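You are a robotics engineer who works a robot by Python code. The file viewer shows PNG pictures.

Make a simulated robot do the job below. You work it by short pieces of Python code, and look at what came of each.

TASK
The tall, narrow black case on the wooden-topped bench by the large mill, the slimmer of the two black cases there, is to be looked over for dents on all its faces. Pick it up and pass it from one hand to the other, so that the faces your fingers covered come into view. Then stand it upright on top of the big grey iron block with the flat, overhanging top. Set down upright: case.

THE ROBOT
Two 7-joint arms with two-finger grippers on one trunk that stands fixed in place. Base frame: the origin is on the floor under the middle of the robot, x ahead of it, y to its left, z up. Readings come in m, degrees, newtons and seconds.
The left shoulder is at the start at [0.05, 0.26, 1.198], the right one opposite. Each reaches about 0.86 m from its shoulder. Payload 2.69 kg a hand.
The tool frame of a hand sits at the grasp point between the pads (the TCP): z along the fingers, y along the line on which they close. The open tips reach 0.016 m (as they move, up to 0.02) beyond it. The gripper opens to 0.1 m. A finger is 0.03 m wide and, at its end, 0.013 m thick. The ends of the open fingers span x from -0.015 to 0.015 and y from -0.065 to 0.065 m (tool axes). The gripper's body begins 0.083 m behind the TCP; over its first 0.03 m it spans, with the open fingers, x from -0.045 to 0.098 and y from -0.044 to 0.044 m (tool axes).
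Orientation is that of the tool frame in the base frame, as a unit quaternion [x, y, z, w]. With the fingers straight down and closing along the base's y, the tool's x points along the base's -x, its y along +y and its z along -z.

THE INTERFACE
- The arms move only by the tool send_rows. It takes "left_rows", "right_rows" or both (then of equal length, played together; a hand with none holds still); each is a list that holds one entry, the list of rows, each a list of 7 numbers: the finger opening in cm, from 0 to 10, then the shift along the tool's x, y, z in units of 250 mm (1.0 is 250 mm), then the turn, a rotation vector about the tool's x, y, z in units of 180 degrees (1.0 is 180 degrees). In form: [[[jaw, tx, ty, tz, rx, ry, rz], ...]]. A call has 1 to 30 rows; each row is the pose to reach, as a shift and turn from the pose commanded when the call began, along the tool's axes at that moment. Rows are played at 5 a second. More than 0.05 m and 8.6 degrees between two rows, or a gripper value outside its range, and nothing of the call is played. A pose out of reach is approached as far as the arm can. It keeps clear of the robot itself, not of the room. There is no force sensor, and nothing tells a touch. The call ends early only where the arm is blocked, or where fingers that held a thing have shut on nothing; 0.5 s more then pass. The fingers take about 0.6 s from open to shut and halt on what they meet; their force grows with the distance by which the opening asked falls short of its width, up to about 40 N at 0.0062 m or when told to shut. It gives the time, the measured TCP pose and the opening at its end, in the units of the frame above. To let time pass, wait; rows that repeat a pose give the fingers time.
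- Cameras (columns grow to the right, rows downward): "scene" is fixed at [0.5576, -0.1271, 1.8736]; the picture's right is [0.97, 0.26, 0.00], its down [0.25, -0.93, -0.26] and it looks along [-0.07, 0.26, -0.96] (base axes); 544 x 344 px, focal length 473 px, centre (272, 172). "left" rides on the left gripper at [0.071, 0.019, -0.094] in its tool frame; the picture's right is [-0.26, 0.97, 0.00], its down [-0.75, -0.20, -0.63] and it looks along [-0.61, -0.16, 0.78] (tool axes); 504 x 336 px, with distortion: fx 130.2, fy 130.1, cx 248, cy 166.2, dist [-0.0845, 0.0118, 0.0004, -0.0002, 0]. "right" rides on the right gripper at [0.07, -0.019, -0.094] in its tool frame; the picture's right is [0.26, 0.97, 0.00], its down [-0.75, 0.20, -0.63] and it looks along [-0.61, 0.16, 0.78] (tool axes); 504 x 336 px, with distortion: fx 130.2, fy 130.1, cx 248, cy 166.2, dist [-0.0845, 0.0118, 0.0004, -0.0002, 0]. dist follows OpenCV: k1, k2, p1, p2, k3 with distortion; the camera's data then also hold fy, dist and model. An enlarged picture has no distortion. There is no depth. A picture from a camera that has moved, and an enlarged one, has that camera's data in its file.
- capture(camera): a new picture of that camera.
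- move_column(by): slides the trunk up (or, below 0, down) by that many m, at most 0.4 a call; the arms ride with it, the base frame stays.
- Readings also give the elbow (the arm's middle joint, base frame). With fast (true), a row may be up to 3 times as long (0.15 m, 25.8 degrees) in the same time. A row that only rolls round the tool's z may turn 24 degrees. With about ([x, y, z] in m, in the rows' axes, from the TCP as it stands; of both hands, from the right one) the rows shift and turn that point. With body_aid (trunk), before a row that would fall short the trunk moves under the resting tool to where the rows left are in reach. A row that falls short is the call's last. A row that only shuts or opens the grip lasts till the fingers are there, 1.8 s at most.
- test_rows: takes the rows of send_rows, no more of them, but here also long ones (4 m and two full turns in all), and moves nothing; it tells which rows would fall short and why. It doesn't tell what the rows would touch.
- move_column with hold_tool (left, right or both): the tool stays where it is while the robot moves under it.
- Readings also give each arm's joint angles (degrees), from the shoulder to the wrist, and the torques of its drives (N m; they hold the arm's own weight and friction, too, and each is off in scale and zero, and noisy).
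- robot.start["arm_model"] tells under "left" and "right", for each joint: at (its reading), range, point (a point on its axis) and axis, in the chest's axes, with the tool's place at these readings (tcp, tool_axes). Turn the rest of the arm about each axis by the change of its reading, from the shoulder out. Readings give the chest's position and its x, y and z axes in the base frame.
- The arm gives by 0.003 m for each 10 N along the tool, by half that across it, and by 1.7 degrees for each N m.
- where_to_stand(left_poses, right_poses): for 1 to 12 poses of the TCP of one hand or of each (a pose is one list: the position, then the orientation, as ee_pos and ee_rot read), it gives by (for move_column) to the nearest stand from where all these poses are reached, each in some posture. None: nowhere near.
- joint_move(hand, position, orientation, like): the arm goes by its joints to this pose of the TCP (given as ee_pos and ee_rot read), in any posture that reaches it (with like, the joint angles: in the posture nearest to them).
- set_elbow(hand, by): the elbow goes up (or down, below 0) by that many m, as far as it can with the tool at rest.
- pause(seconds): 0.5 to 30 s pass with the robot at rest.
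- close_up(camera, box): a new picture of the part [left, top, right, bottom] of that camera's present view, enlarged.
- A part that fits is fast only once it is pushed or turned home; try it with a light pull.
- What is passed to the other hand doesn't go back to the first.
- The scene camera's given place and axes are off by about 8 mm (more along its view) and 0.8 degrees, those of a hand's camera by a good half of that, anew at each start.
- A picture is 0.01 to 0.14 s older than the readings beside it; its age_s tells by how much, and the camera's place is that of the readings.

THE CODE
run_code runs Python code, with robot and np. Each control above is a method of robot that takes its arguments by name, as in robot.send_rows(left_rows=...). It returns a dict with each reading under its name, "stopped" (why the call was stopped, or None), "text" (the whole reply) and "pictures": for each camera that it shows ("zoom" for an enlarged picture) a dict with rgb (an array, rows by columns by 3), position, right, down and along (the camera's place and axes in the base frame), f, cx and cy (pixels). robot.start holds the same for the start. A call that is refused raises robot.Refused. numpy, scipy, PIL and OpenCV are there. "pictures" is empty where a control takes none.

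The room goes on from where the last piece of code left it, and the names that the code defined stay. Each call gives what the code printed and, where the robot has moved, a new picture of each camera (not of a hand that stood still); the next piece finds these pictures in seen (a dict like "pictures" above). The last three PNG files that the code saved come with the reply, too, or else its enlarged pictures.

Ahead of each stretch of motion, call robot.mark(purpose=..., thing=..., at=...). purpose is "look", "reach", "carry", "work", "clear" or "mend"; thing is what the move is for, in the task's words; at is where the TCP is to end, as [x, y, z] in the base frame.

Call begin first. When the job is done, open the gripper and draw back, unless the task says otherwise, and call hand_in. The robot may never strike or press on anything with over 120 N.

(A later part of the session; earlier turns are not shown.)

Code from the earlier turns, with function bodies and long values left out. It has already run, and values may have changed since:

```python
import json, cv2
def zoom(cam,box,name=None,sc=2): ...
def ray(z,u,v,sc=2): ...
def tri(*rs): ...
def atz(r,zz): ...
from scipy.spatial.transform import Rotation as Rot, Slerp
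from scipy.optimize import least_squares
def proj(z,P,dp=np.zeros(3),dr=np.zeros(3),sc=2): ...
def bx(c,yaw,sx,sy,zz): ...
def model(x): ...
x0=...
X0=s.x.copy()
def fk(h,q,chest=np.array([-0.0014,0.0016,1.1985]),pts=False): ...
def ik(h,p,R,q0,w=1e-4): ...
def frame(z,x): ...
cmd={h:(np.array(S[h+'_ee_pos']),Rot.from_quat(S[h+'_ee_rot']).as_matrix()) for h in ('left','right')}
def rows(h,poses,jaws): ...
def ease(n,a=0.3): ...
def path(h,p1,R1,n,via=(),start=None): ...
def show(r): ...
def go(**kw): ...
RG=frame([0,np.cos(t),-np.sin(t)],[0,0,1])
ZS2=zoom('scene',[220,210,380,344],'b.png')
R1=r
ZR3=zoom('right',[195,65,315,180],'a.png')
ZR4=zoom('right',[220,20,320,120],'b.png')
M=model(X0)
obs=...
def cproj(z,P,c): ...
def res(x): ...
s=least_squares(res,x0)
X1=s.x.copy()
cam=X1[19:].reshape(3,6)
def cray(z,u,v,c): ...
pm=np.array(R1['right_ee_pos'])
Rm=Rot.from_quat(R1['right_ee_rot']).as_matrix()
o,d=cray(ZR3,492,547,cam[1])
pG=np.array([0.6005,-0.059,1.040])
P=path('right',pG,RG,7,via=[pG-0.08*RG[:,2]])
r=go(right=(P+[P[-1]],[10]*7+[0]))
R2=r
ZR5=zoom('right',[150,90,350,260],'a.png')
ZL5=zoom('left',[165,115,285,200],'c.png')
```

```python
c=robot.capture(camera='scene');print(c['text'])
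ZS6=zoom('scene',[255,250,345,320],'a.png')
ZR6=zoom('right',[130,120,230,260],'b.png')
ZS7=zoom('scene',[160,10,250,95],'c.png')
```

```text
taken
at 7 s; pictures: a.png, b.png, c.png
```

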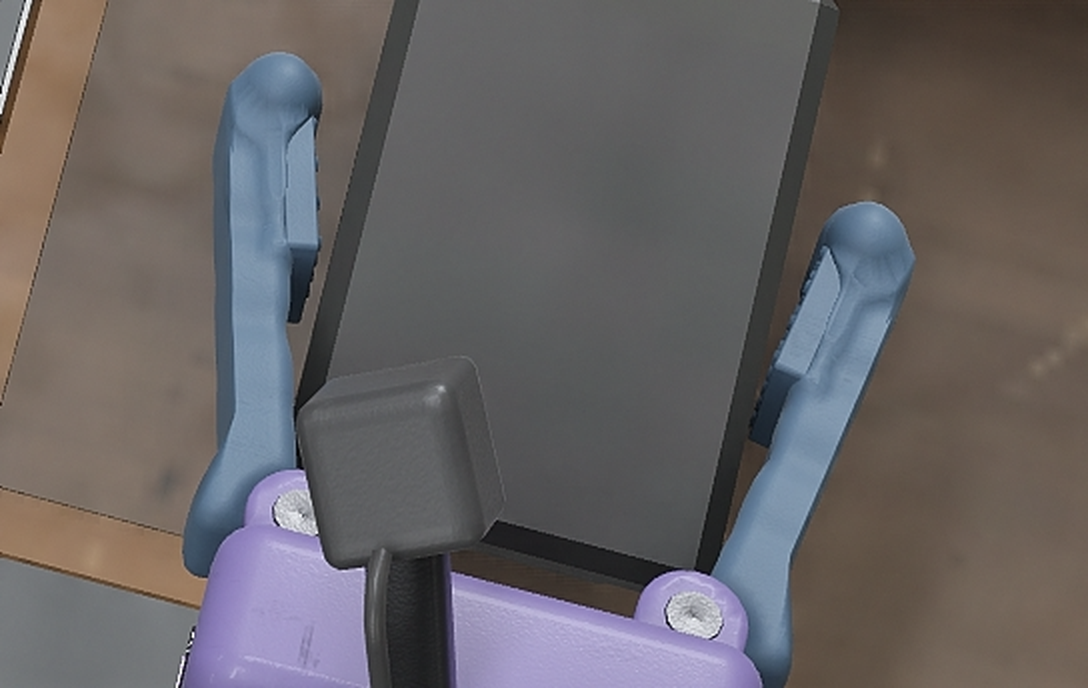

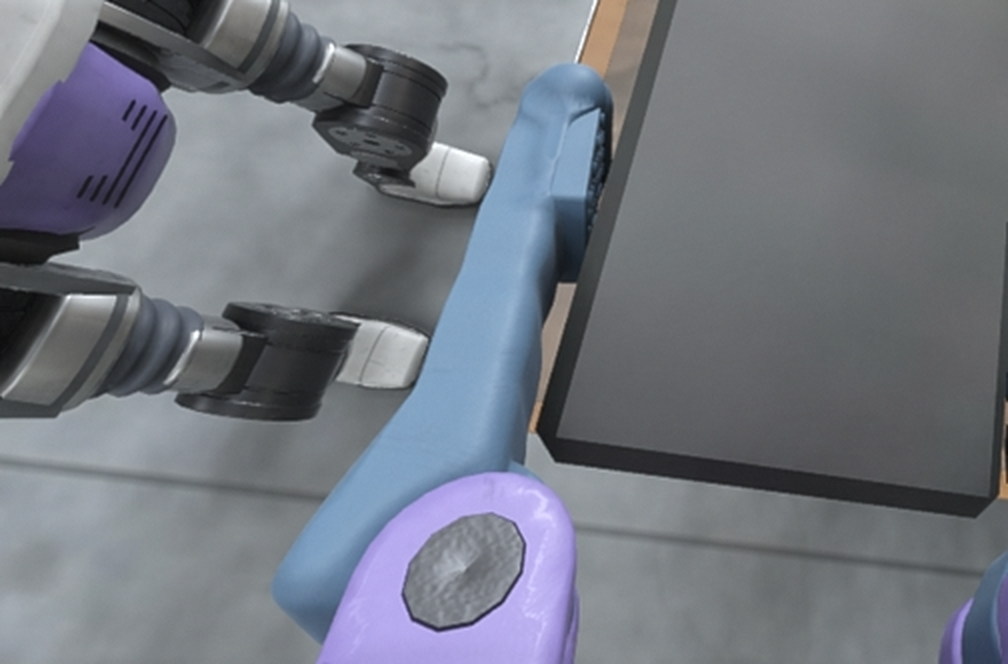

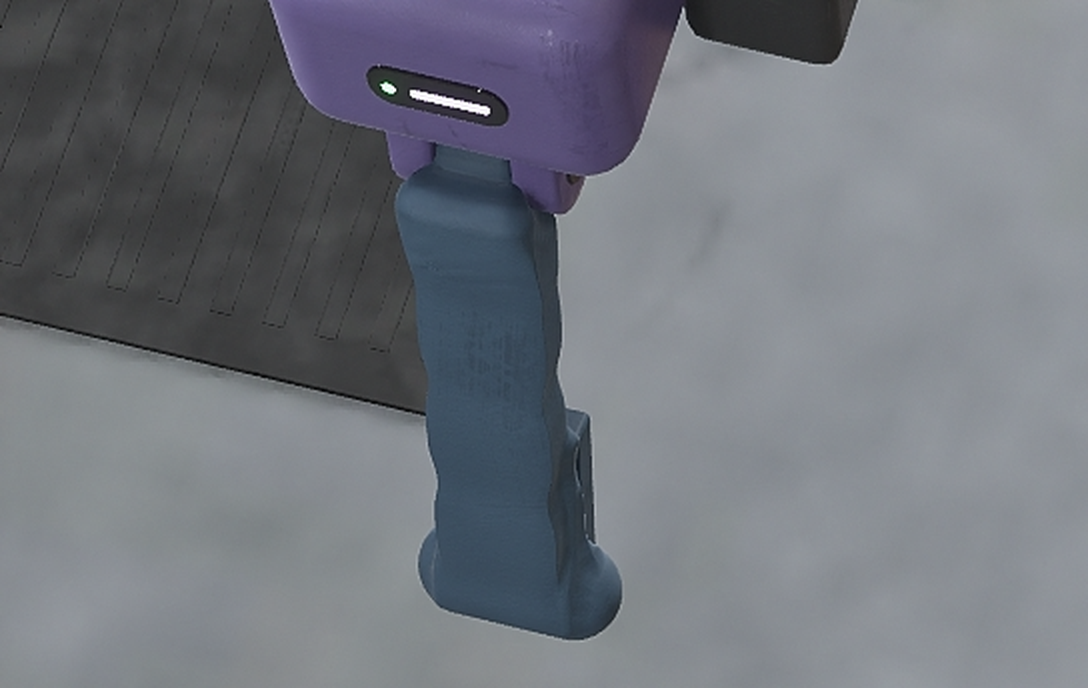

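```python
obs+=[('A',ZR5,1,394,35),('B',ZR5,1,657,111),('C',ZR5,1,628,531),('D',ZR5,1,272,482),('k10',ZR5,1,796,175)]
s=least_squares(res,X1);print(s.x[:19].round(4));print(s.x[19:].reshape(3,6).round(4));print(np.abs(s.fun).max(),s.cost)
print(np.sqrt(np.diag(np.linalg.inv(s.jac.T@s.jac)))[:19].round(4));X2=s.x.copy();cam=X2[19:].reshape(3,6)
pm=np.array(R2['right_ee_pos']);Rm=Rot.from_quat(R2['right_ee_rot']).as_matrix()
M=model(X2)
for n in 'ABCD':print(n,(Rm.T@(M[n]-pm)).round(4))
for nm,a,b in [('pad rear top',(318,247),(585,197)),('pad rear low',(300,322),(575,282)),('pad front',(313,118),(597,108)),('hinge',(298,510),(463,571))]:
    p,e=tri(cray(ZS6,*a,cam[0]),cray(ZR6,*b,cam[1]));print(nm,(Rm.T@(p-pm)).round(4),e)
```

```text
[ 5.9840e-01 -6.0200e-02 -1.0000e-03  3.2800e-02  4.7900e-02  1.0657e+00
  8.8240e-01  3.2700e-02  4.7200e-02  6.4330e-01  1.2470e-01  5.1500e-02
  8.1400e-02  9.7200e-02  1.0053e+00  5.0420e-01 -1.2160e-01  5.4080e-01
 -1.1300e-01]
[[-0.0013  0.004   0.0146  0.0133  0.0121  0.009 ]
 [ 0.0032 -0.0042 -0.0033 -0.0053 -0.0039 -0.002 ]
 [-0.0008 -0.0013 -0.0043  0.003  -0.0006  0.0007]]
1.4590334932531208 17.80552786580097
[0.0015 0.0015 0.0039 0.0002 0.0003 0.0028 0.0032 0.0005 0.0005 0.0017
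 0.002  0.0038 0.0004 0.0005 0.0029 0.0016 0.0017 0.0016 0.0017]
A [ 0.0486 -0.0338  0.0255]
B [0.0484 0.0317 0.0252]
C [-0.0063  0.0312 -0.0534]
D [-0.0061 -0.0344 -0.053 ]
pad rear top [ 0.0099 -0.0413 -0.0203] [0.0003, 0.0003]
pad rear low [-0.0059 -0.0414 -0.0247] [0.0002, 0.0002]
pad front [ 0.0111 -0.0473  0.0053] [0.0002, 0.0002]
hinge [ 0.012  -0.0343 -0.0747] [0.0006, 0.0006]
at 7 s; pictures: none, as the robot has not moved
```

```python
pG=np.array([0.5995,-0.079,1.039])
robot.mark(purpose='mend',thing='tall, narrow black case',at=pG.tolist())
P=path('right',pG,RG,3)
r=go(right=([cmd['right']]+P+[P[-1]],[10]*4+[0]))
R3=r
ZR7=zoom('right',[150,70,350,240],'a.png')
ZS8=zoom('scene',[245,230,355,330],'b.png')
```

```text
stopped None
t 9.5
left_ee_pos [0.409, 0.176, 1.3252]
left_ee_rot [0.001, 1.0, 0.0, 0.001]
left_width 0.1002
left_joint angles [129.9, 33.3, -85.9, 87.9, -54.8, 115.2, -116.1]
left_joint torques [11.85, -1.74, 5.53, -3.73, -0.08, -0.17, 0.01]
left_elbow [0.2673, 0.4297, 1.3838]
right_ee_pos [0.5986, -0.0804, 1.0371]
right_ee_rot [0.628, 0.625, 0.327, -0.328]
right_width 0.0832
right_joint angles [95.7, 32.8, -107.7, 71.8, -25.4, 52.7, -78.0]
right_joint torques [19.05, -1.06, 7.6, 0.4, 0.87, 0.23, -0.08]
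right_elbow [0.335, -0.4218, 1.2205]
right joints allow a turn about the tool's z of [270.0, -110.0]
trunk travel left (down, up) [-0.256, 0.066]
chest position [-0.0011, 0.0015, 1.1985]
chest axes [[1.0, 0.0, -0.0003], [0.0, 1.0, 0.0001], [0.0003, -0.0001, 1.0]]
at 10 s; pictures: scene, right, a.png, b.png
```

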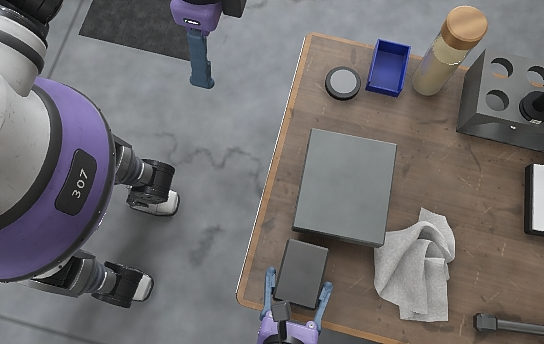

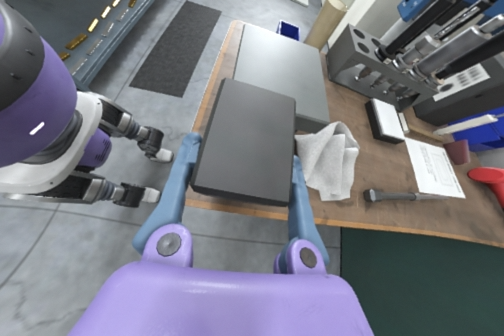

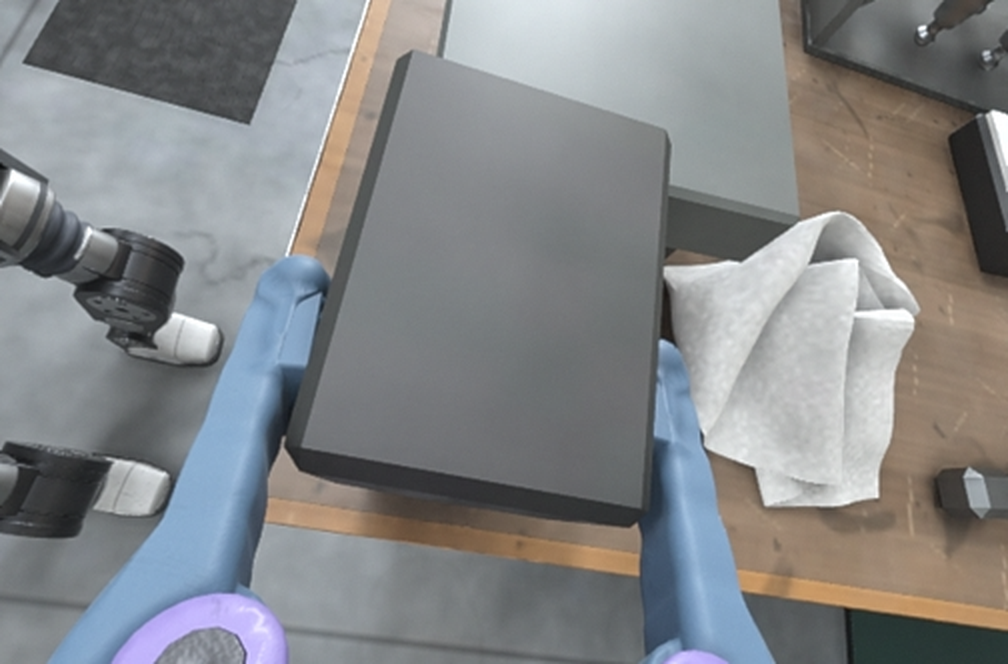

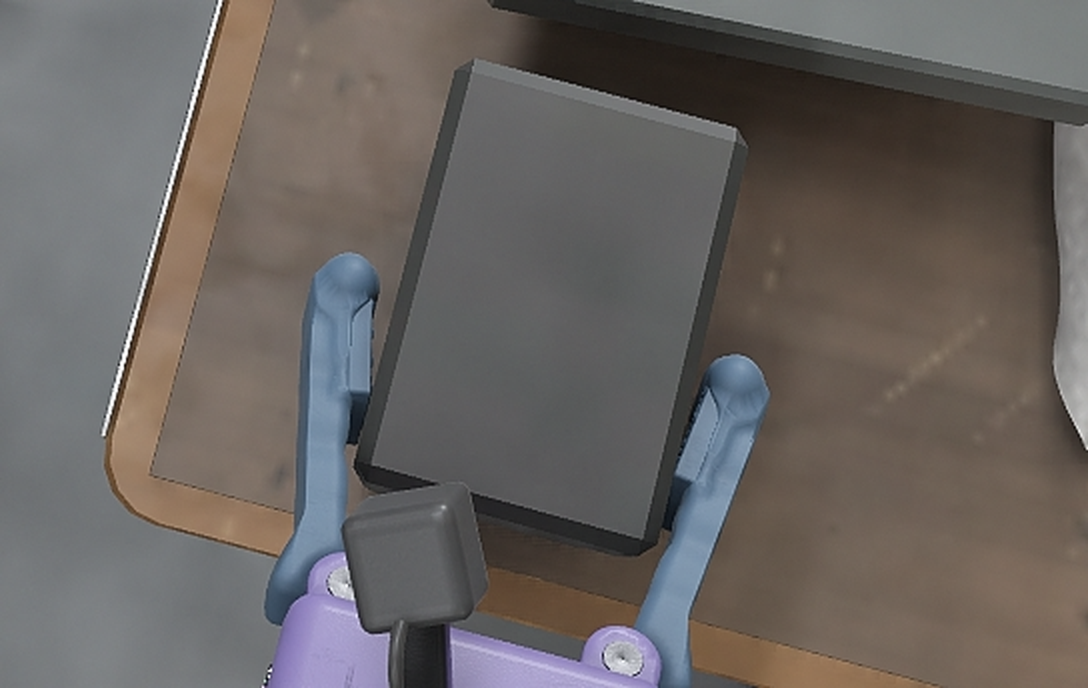

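```python
robot.mark(purpose='carry',thing='tall, narrow black case',at=(pG+[0,0,0.012]).tolist())
r=go(right=(path('right',pG+[0,0,0.012],RG,3),0))
R4=r
ZR9=zoom('right',[150,70,350,240],'a.png')
ZS9=zoom('scene',[245,230,355,330],'b.png')
ZL9=zoom('left',[165,115,285,200],'c.png')
```

```text
stopped None
t 11.1
left_ee_pos [0.4089, 0.1761, 1.3251]
left_ee_rot [0.001, 1.0, -0.001, 0.001]
left_width 0.1002
left_joint angles [129.9, 33.3, -85.9, 87.9, -54.8, 115.2, -116.1]
left_joint torques [12.26, -1.8, 5.47, -3.85, -0.11, -0.15, -0.02]
left_elbow [0.2673, 0.4297, 1.3838]
right_ee_pos [0.5977, -0.0809, 1.0494]
right_ee_rot [0.626, 0.627, 0.327, -0.329]
right_width 0.0857
right_joint angles [96.7, 33.0, -107.4, 72.1, -25.6, 53.2, -77.1]
right_joint torques [19.5, -0.33, 7.4, -0.3, 0.65, -0.25, -0.08]
right_elbow [0.3359, -0.4239, 1.2257]
right joints allow a turn about the tool's z of [270.0, -110.0]
trunk travel left (down, up) [-0.256, 0.066]
chest position [-0.0013, 0.0016, 1.1986]
chest axes [[1.0, 0.0, -0.0001], [0.0, 1.0, 0.0], [0.0001, 0.0, 1.0]]
at 11 s; pictures: scene, right, a.png, b.png, c.png
```

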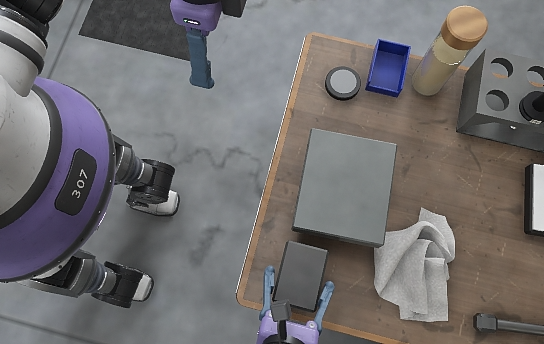

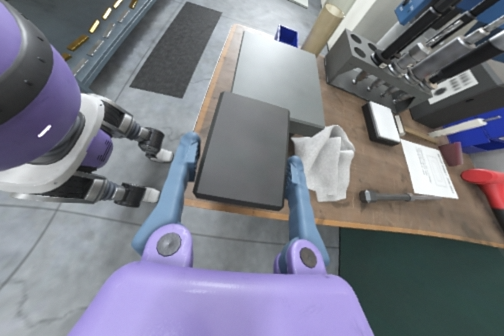

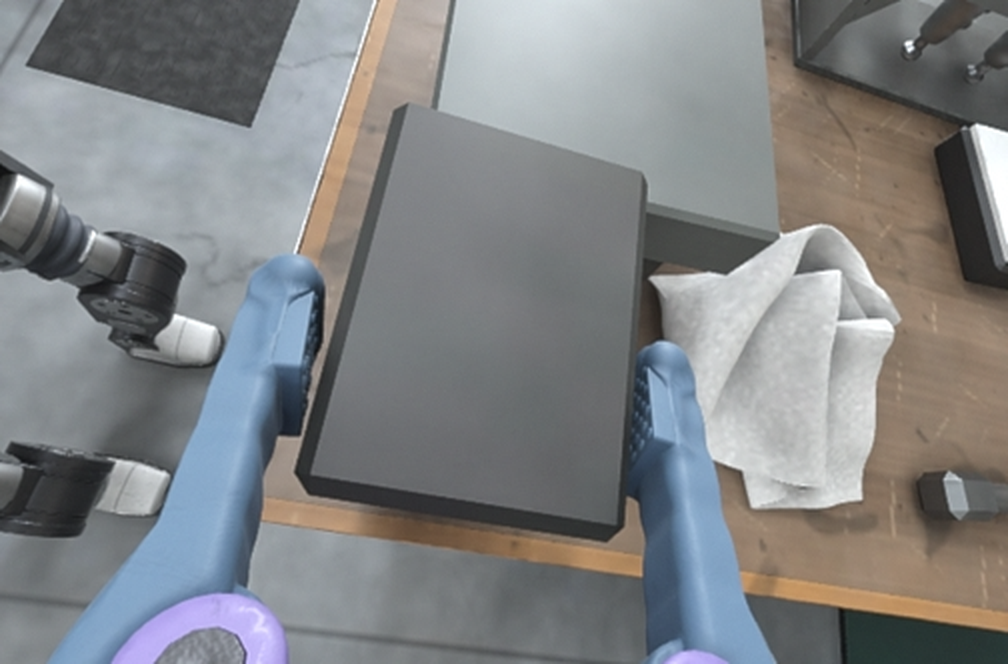

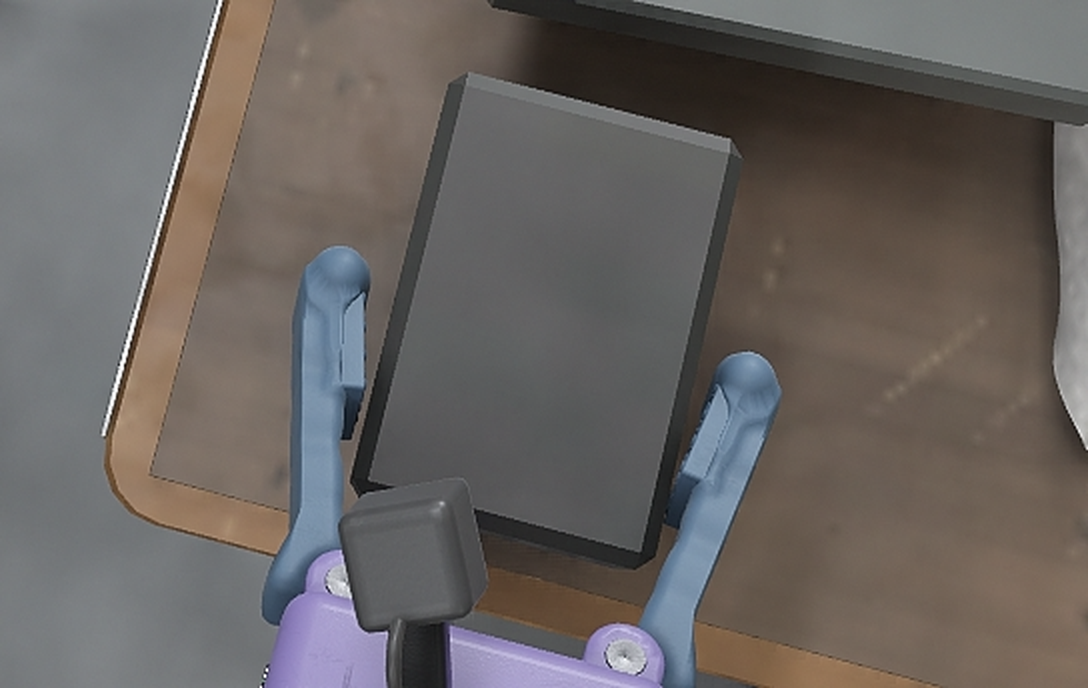

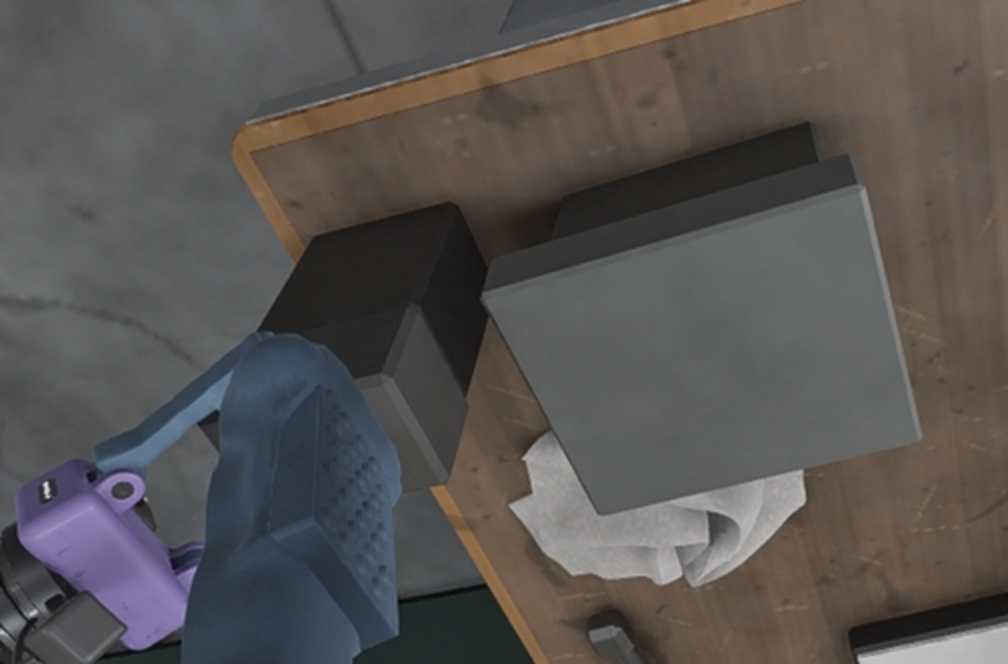

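```python
print(R4['text'])
ZS10=zoom('scene',[255,255,345,315],'a.png')
ZRa=zoom('right',[160,150,240,215],'b.png')
ZRb=zoom('right',[250,160,330,225],'c.png')
def pnp(z,pts,ci,x0=None):
    hx,hy=X2[3],X2[4];H=X2[5]-X2[6];bx_,by_=X2[7],X2[8]
    L=dict(A=[-hx,hy,0],B=[hx,hy,0],C=[hx,-hy,0],D=[-hx,-hy,0],Ab=[-bx_,by_,-H],Bb=[bx_,by_,-H],Cb=[bx_,-by_,-H],Db=[-bx_,-by_,-H])
    def f(x): return np.concatenate([cproj(z,x[:3]+Rot.from_rotvec(x[3:]).apply(L[k]),cam[ci])-v for k,v in pts.items()])
    s=least_squares(f,x0 if x0 is not None else [0.6,-0.06,1.066,0,0,0]);return s.x[:3].round(4),np.degrees(s.x[3:]).round(2),np.abs(s.fun).max().round(1)
print(pnp(ZR5,dict(A=(394,35),B=(657,111),C=(628,531),D=(272,482)),1))
print(pnp(ZR7,dict(A=(413,49),B=(665,128),C=(643,510),D=(301,450)),1))
print(pnp(ZR9,dict(A=(407,102),B=(642,172),C=(619,526),D=(311,474)),1))
```

```text
t: 11.1
left_ee_pos: [0.4089, 0.1761, 1.3251]
left_ee_rot: [0.001, 1.0, -0.001, 0.001]
left_width: 0.1002
left_joint angles: [129.9, 33.3, -85.9, 87.9, -54.8, 115.2, -116.1]
left_joint torques: [12.26, -1.8, 5.47, -3.85, -0.11, -0.15, -0.02]
left_elbow: [0.2673, 0.4297, 1.3838]
right_ee_pos: [0.5977, -0.0809, 1.0494]
right_ee_rot: [0.626, 0.627, 0.327, -0.329]
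right_width: 0.0857
right_joint angles: [96.7, 33.0, -107.4, 72.1, -25.6, 53.2, -77.1]
right_joint torques: [19.5, -0.33, 7.4, -0.3, 0.65, -0.25, -0.08]
right_elbow: [0.3359, -0.4239, 1.2257]
right joints allow a turn about the tool's z of: [270.0, -110.0]
trunk travel left (down, up): [-0.256, 0.066]
chest position: [-0.0013, 0.0016, 1.1986]
chest axes: [[1.0, 0.0, -0.0001], [0.0, 1.0, 0.0], [0.0001, 0.0, 1.0]]
(array([ 0.5982, -0.0603,  1.0656]), array([ 0.56, -0.33,  0.11]), np.float64(0.5))
(array([ 0.5975, -0.0609,  1.067 ]), array([-0.23, -0.33, -0.44]), np.float64(0.5))
(array([ 0.5963, -0.0642,  1.0674]), array([-0.75,  0.08,  0.11]), np.float64(1.7))
at 11 s; pictures: a.png, b.png, c.png
```

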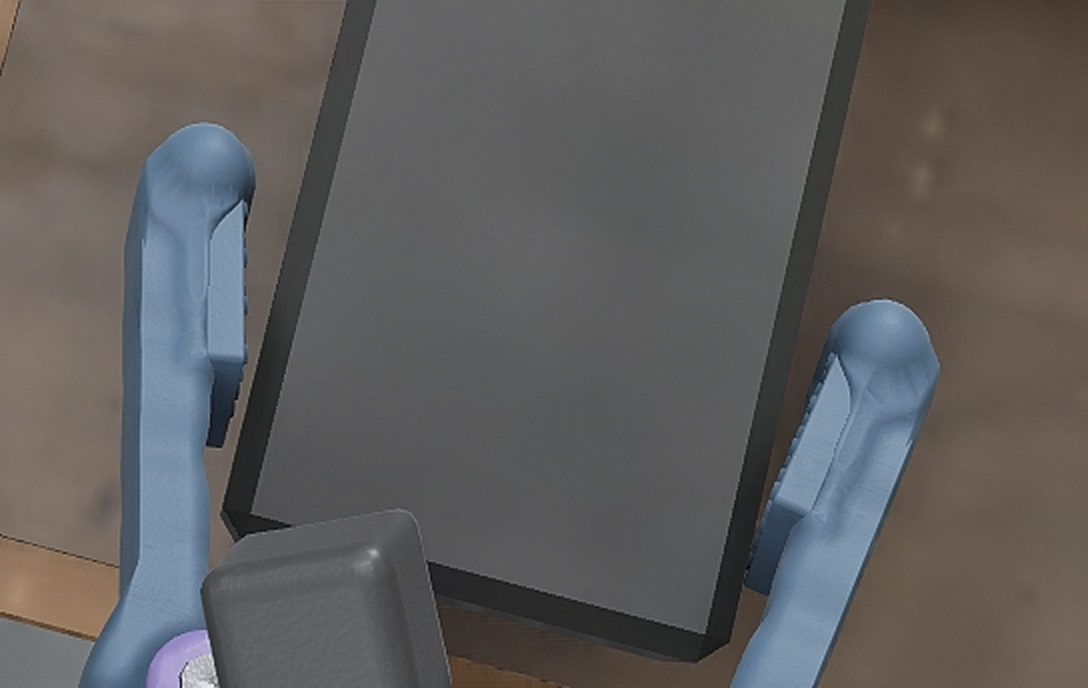

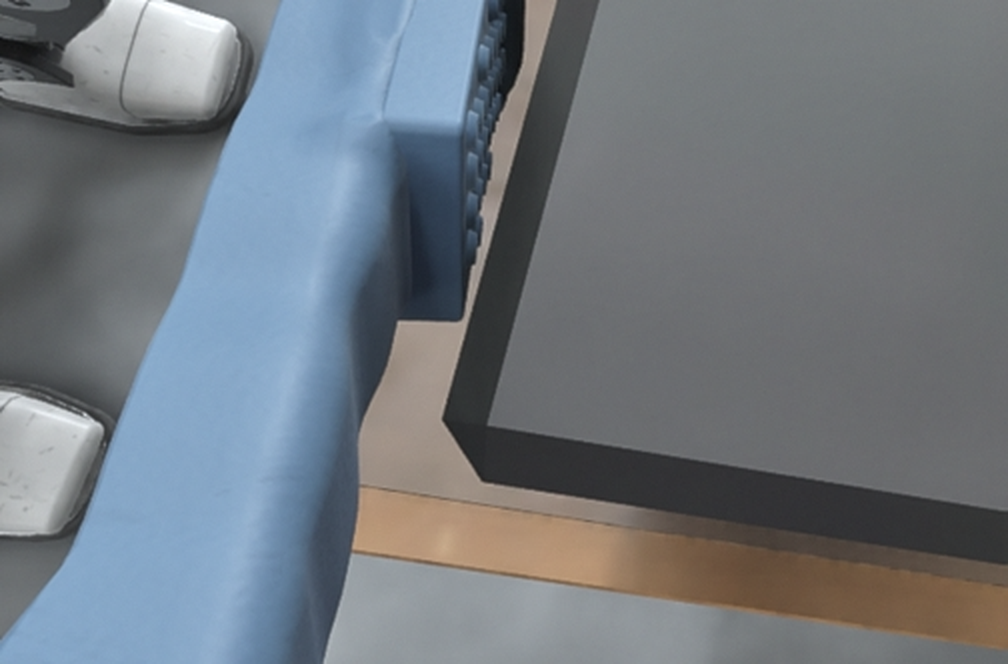

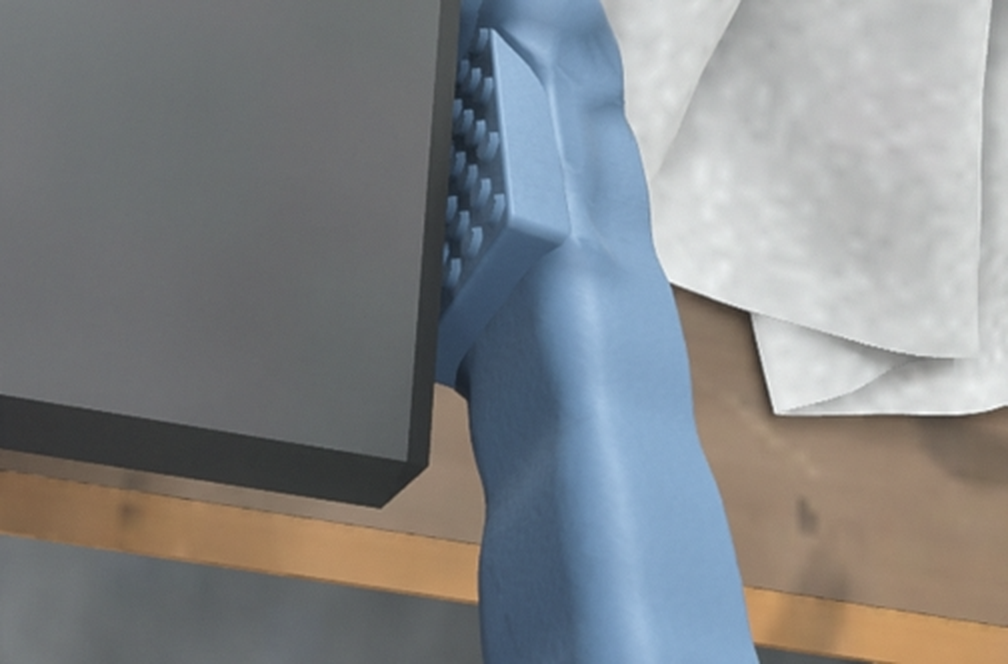

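```python
r=robot.pause(seconds=0.5);show(r)
robot.capture(camera='scene');robot.capture(camera='right')
ZS11=zoom('scene',[255,255,345,315],'a.png')
ZRc=zoom('right',[160,150,240,215],'b.png')
```

```text
stopped None
t 11.7
left_ee_pos [0.4088, 0.1761, 1.3252]
left_ee_rot [0.001, 1.0, -0.001, 0.001]
left_width 0.1002
left_joint angles [129.9, 33.3, -85.9, 87.9, -54.8, 115.2, -116.1]
left_joint torques [12.17, -1.54, 5.67, -4.13, -0.05, -0.05, -0.01]
left_elbow [0.2673, 0.4297, 1.3838]
right_ee_pos [0.5981, -0.0798, 1.0493]
right_ee_rot [0.627, 0.626, 0.328, -0.328]
right_width 0.0832
right_joint angles [96.6, 33.0, -107.3, 72.0, -25.6, 53.3, -77.0]
right_joint torques [19.34, -1.25, 7.78, -0.66, 0.77, 0.31, -0.02]
right_elbow [0.3359, -0.4239, 1.2257]
trunk travel left (down, up) [-0.256, 0.066]
chest position [-0.0013, 0.0015, 1.1985]
chest axes [[1.0, 0.0, -0.0001], [0.0, 1.0, 0.0001], [0.0001, -0.0001, 1.0]]
at 12 s; pictures: scene, a.png, b.png
```

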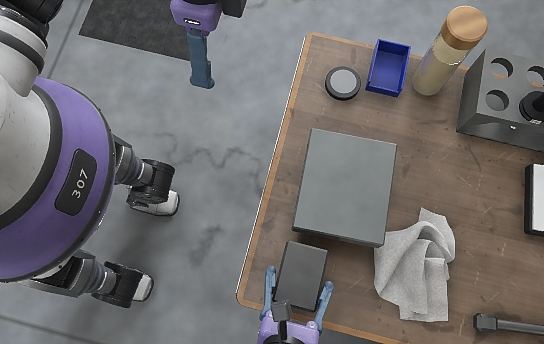

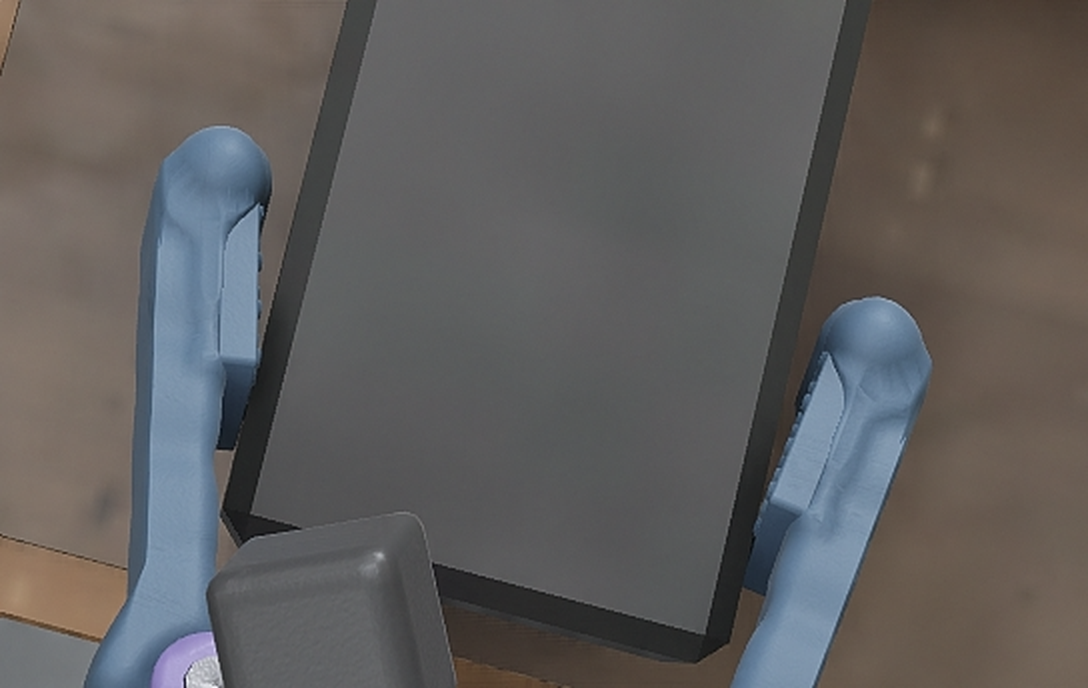

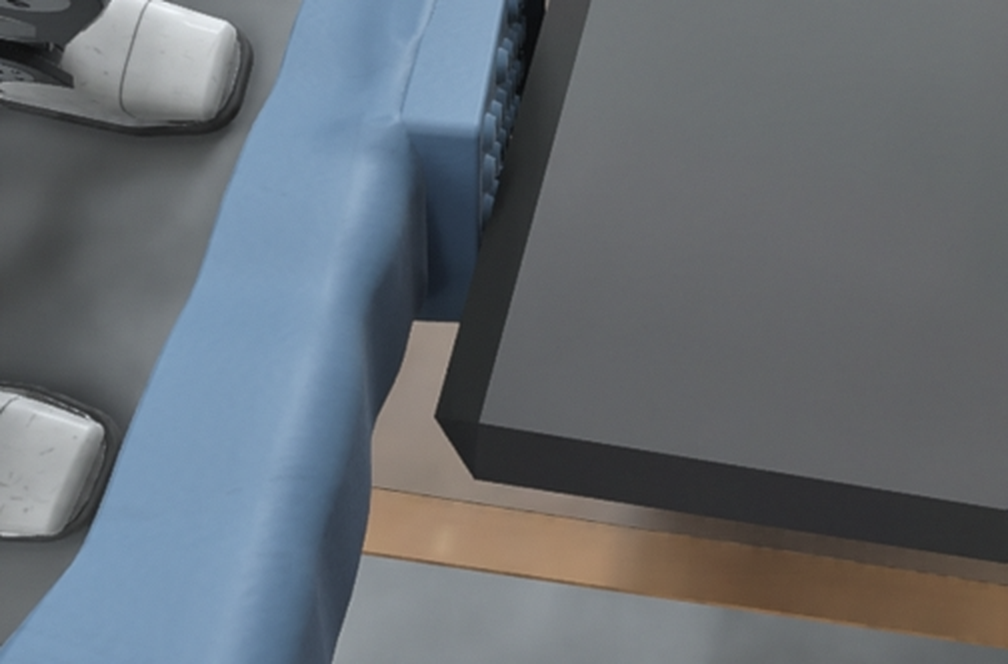

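```python
pG=np.array([0.598,-0.0815,1.038])
robot.mark(purpose='mend',thing='tall, narrow black case',at=pG.tolist())
P=path('right',pG,RG,3)
r=go(right=([cmd['right']]+P+[P[-1]],[9.6]*4+[6]))
R5=r
robot.capture(camera='right')
ZR12=zoom('right',[150,70,350,240],'a.png')
assert 0.080<r['right_width']<0.085
robot.mark(purpose='carry',thing='tall, narrow black case',at=(pG+[0,0,0.012]).tolist())
r=go(right=(path('right',pG+[0,0,0.012],RG,3),6))
R6=r
ZR13=zoom('right',[150,70,350,240],'b.png')
ZL13=zoom('left',[165,115,285,200],'c.png')
```

```text
stopped None
t 13.8
left_ee_pos [0.4089, 0.1761, 1.3252]
left_ee_rot [0.001, 1.0, -0.001, 0.001]
left_width 0.1002
left_joint angles [129.9, 33.3, -85.9, 87.9, -54.8, 115.2, -116.1]
left_joint torques [12.13, -1.46, 5.72, -3.74, -0.12, -0.1, 0.0]
left_elbow [0.2673, 0.4297, 1.3838]
right_ee_pos [0.5978, -0.0836, 1.0368]
right_ee_rot [0.626, 0.626, 0.328, -0.33]
right_width 0.0832
right_joint angles [95.1, 33.2, -107.1, 71.9, -25.9, 52.9, -78.1]
right_joint torques [18.73, -1.48, 7.25, 0.03, 0.67, 0.31, -0.18]
right_elbow [0.3361, -0.4259, 1.2177]
right joints allow a turn about the tool's z of [270.0, -110.0]
trunk travel left (down, up) [-0.256, 0.066]
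chest position [-0.0012, 0.0016, 1.1986]
chest axes [[1.0, 0.0, -0.0002], [0.0, 1.0, 0.0], [0.0002, 0.0, 1.0]]
stopped None
t 14.9
left_ee_pos [0.4099, 0.1759, 1.325]
left_ee_rot [0.001, 1.0, 0.0, 0.001]
left_width 0.1002
left_joint angles [130.0, 33.3, -85.9, 87.8, -54.8, 115.2, -116.1]
left_joint torques [12.27, -1.36, 5.41, -3.56, -0.12, -0.17, -0.06]
left_elbow [0.2715, 0.4231, 1.3809]
right_ee_pos [0.5961, -0.082, 1.0437]
right_ee_rot [0.63, 0.627, 0.322, -0.326]
right_width 0.0832
right_joint angles [96.5, 33.1, -107.4, 72.4, -26.5, 53.3, -76.4]
right_joint torques [28.43, 0.09, 15.43, -1.16, 2.6, -0.68, -0.08]
right_elbow [0.3346, -0.4243, 1.2245]
right joints allow a turn about the tool's z of [270.0, -110.0]
trunk travel left (down, up) [-0.256, 0.066]
chest position [0.001, 0.0001, 1.1984]
chest axes [[1.0, 0.0, -0.0015], [0.0, 1.0, 0.0002], [0.0015, -0.0002, 1.0]]
at 15 s; pictures: scene, right, a.png, b.png, c.png
```

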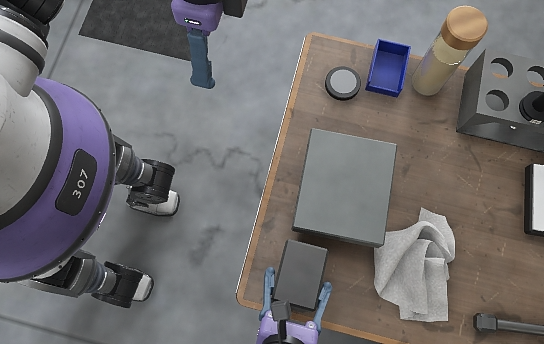

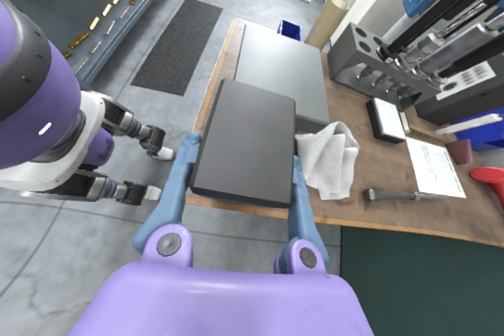

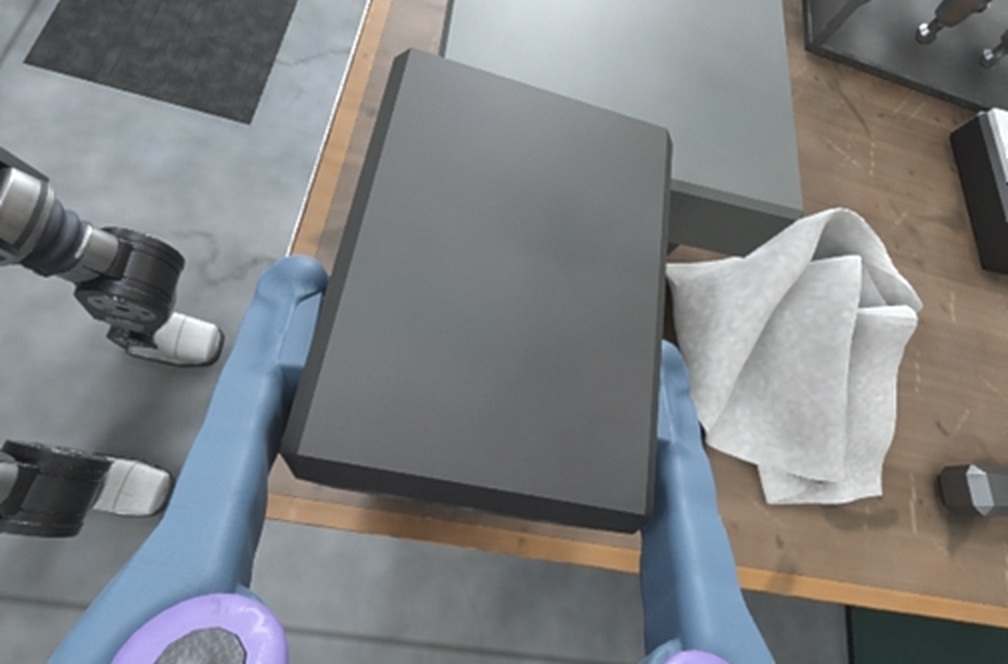

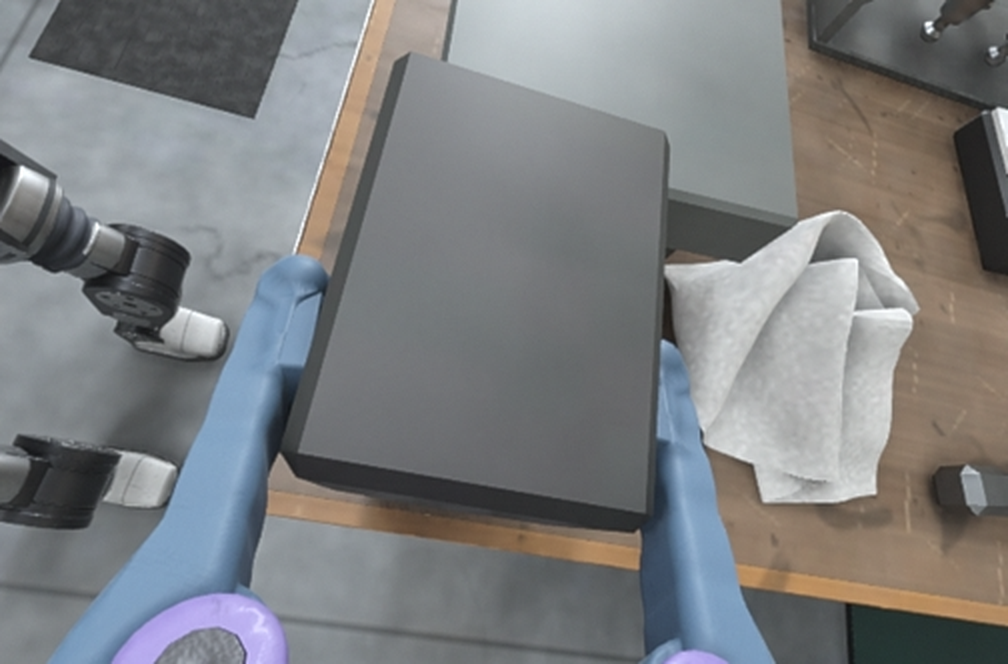

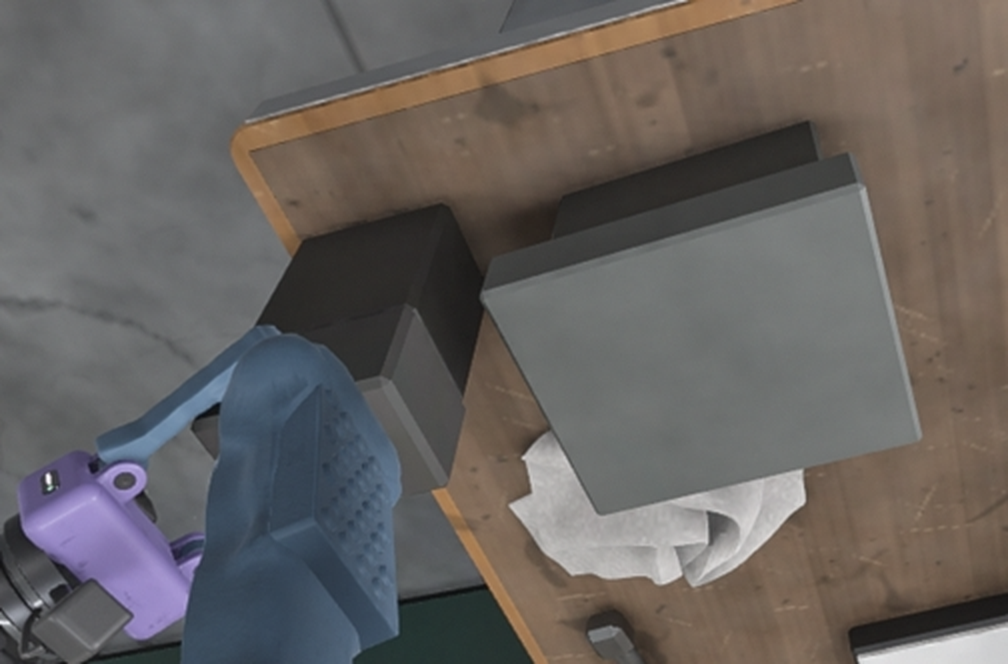

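```python
print(pnp(ZR12,dict(A=(411,47),B=(668,128),C=(646,515),D=(297,455)),1))
print(pnp(ZR13,dict(A=(411,52),B=(665,131),C=(645,514),D=(297,454)),1))
def Jw(h,q):
    p,R=fk(h,q);J=np.zeros((6,7))
    for i in range(7):
        d=np.array(q,float);d[i]+=0.01;p2,R2_=fk(h,d)
        J[:3,i]=(p2-p)/np.radians(0.01);J[3:,i]=Rot.from_matrix(R2_@R.T).as_rotvec()/np.radians(0.01)
    return J
J=Jw('right',R6['right_joint angles'])
dt=np.array(R6['right_joint torques'])-np.array(R4['right_joint torques'])
u=J.T@np.array([0,0,1,0.018,0,0]);print(dt,u.round(3),(dt/u).round(1))
for z,pts in((ZL5,[(458,203),(320,238)]),(ZL9,[(452,202),(314,237)]),(ZL13,[(444,203),(303,240)])):
    print([atz(cray(z,*p,cam[2]),0.8824) for p in pts])
robot.capture(camera='left');robot.capture(camera='right')
ZL14=zoom('left',[185,125,235,165],'a.png')
ZR14=zoom('right',[150,70,350,240],'b.png')
```

```text
(array([ 0.5962, -0.0632,  1.0664]), array([-0.32, -0.25, -0.35]), np.float64(0.4))
(array([ 0.5958, -0.0628,  1.0729]), array([-1.77, -0.11, -0.27]), np.float64(0.3))
[ 8.93  0.42  8.03 -0.86  1.95 -0.43  0.  ] [ 0.546  0.022  0.462 -0.046  0.144 -0.042 -0.   ] [16.4 18.9 17.4 18.8 13.5 10.2 -0. ]
[array([ 0.5664, -0.015 ,  0.8824]), array([ 0.5663, -0.1086,  0.8824])]
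[array([ 0.5648, -0.018 ,  0.8824]), array([ 0.5647, -0.1116,  0.8824])]
[array([ 0.5634, -0.0238,  0.8824]), array([ 0.5642, -0.1201,  0.8824])]
at 15 s; pictures: a.png, b.png
```

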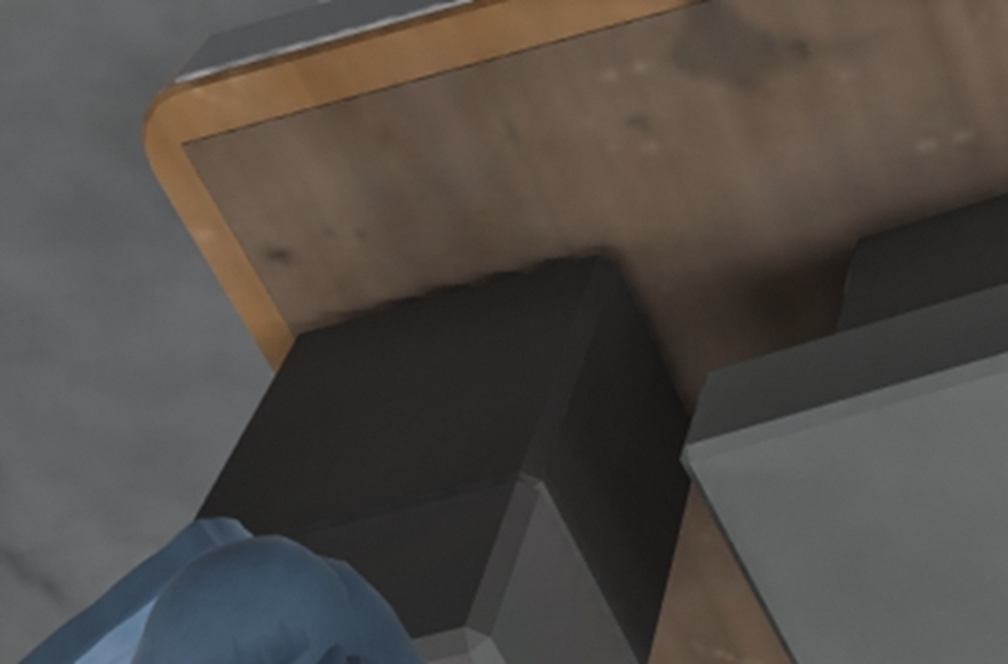

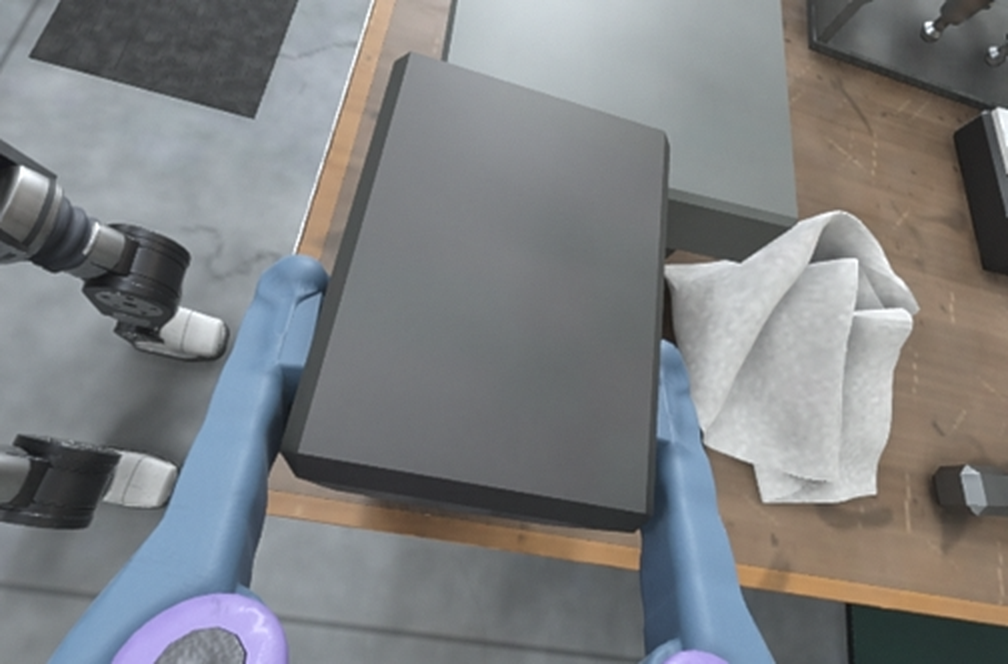

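```python
r=robot.pause(seconds=2.0);print(r['right_width'],r['right_joint torques'],r['right_ee_pos'])
robot.capture(camera='right')
ZR15=zoom('right',[150,70,350,240],'b.png')
def track(z0,z1,pts):
    g=lambda z:cv2.cvtColor(z['rgb'],cv2.COLOR_RGB2GRAY)
    p=np.float32(pts).reshape(-1,1,2)/2
    q,st,e=cv2.calcOpticalFlowPyrLK(g(z0),g(z1),p,None,winSize=(13,13),maxLevel=2)
    return (q.reshape(-1,2)*2).round(1)
print(track(ZR13,ZR15,[(411,52),(665,131),(645,514),(297,454)]))
```

```text
0.0832 [26.86, -0.51, 14.83, -1.66, 2.53, -0.83, -0.1] [0.5974, -0.0837, 1.0475]
[[410.9  53.2]
 [664.4 131.8]
 [645.  513.5]
 [297.  453.7]]
at 17 s; pictures: scene, right, b.png
```

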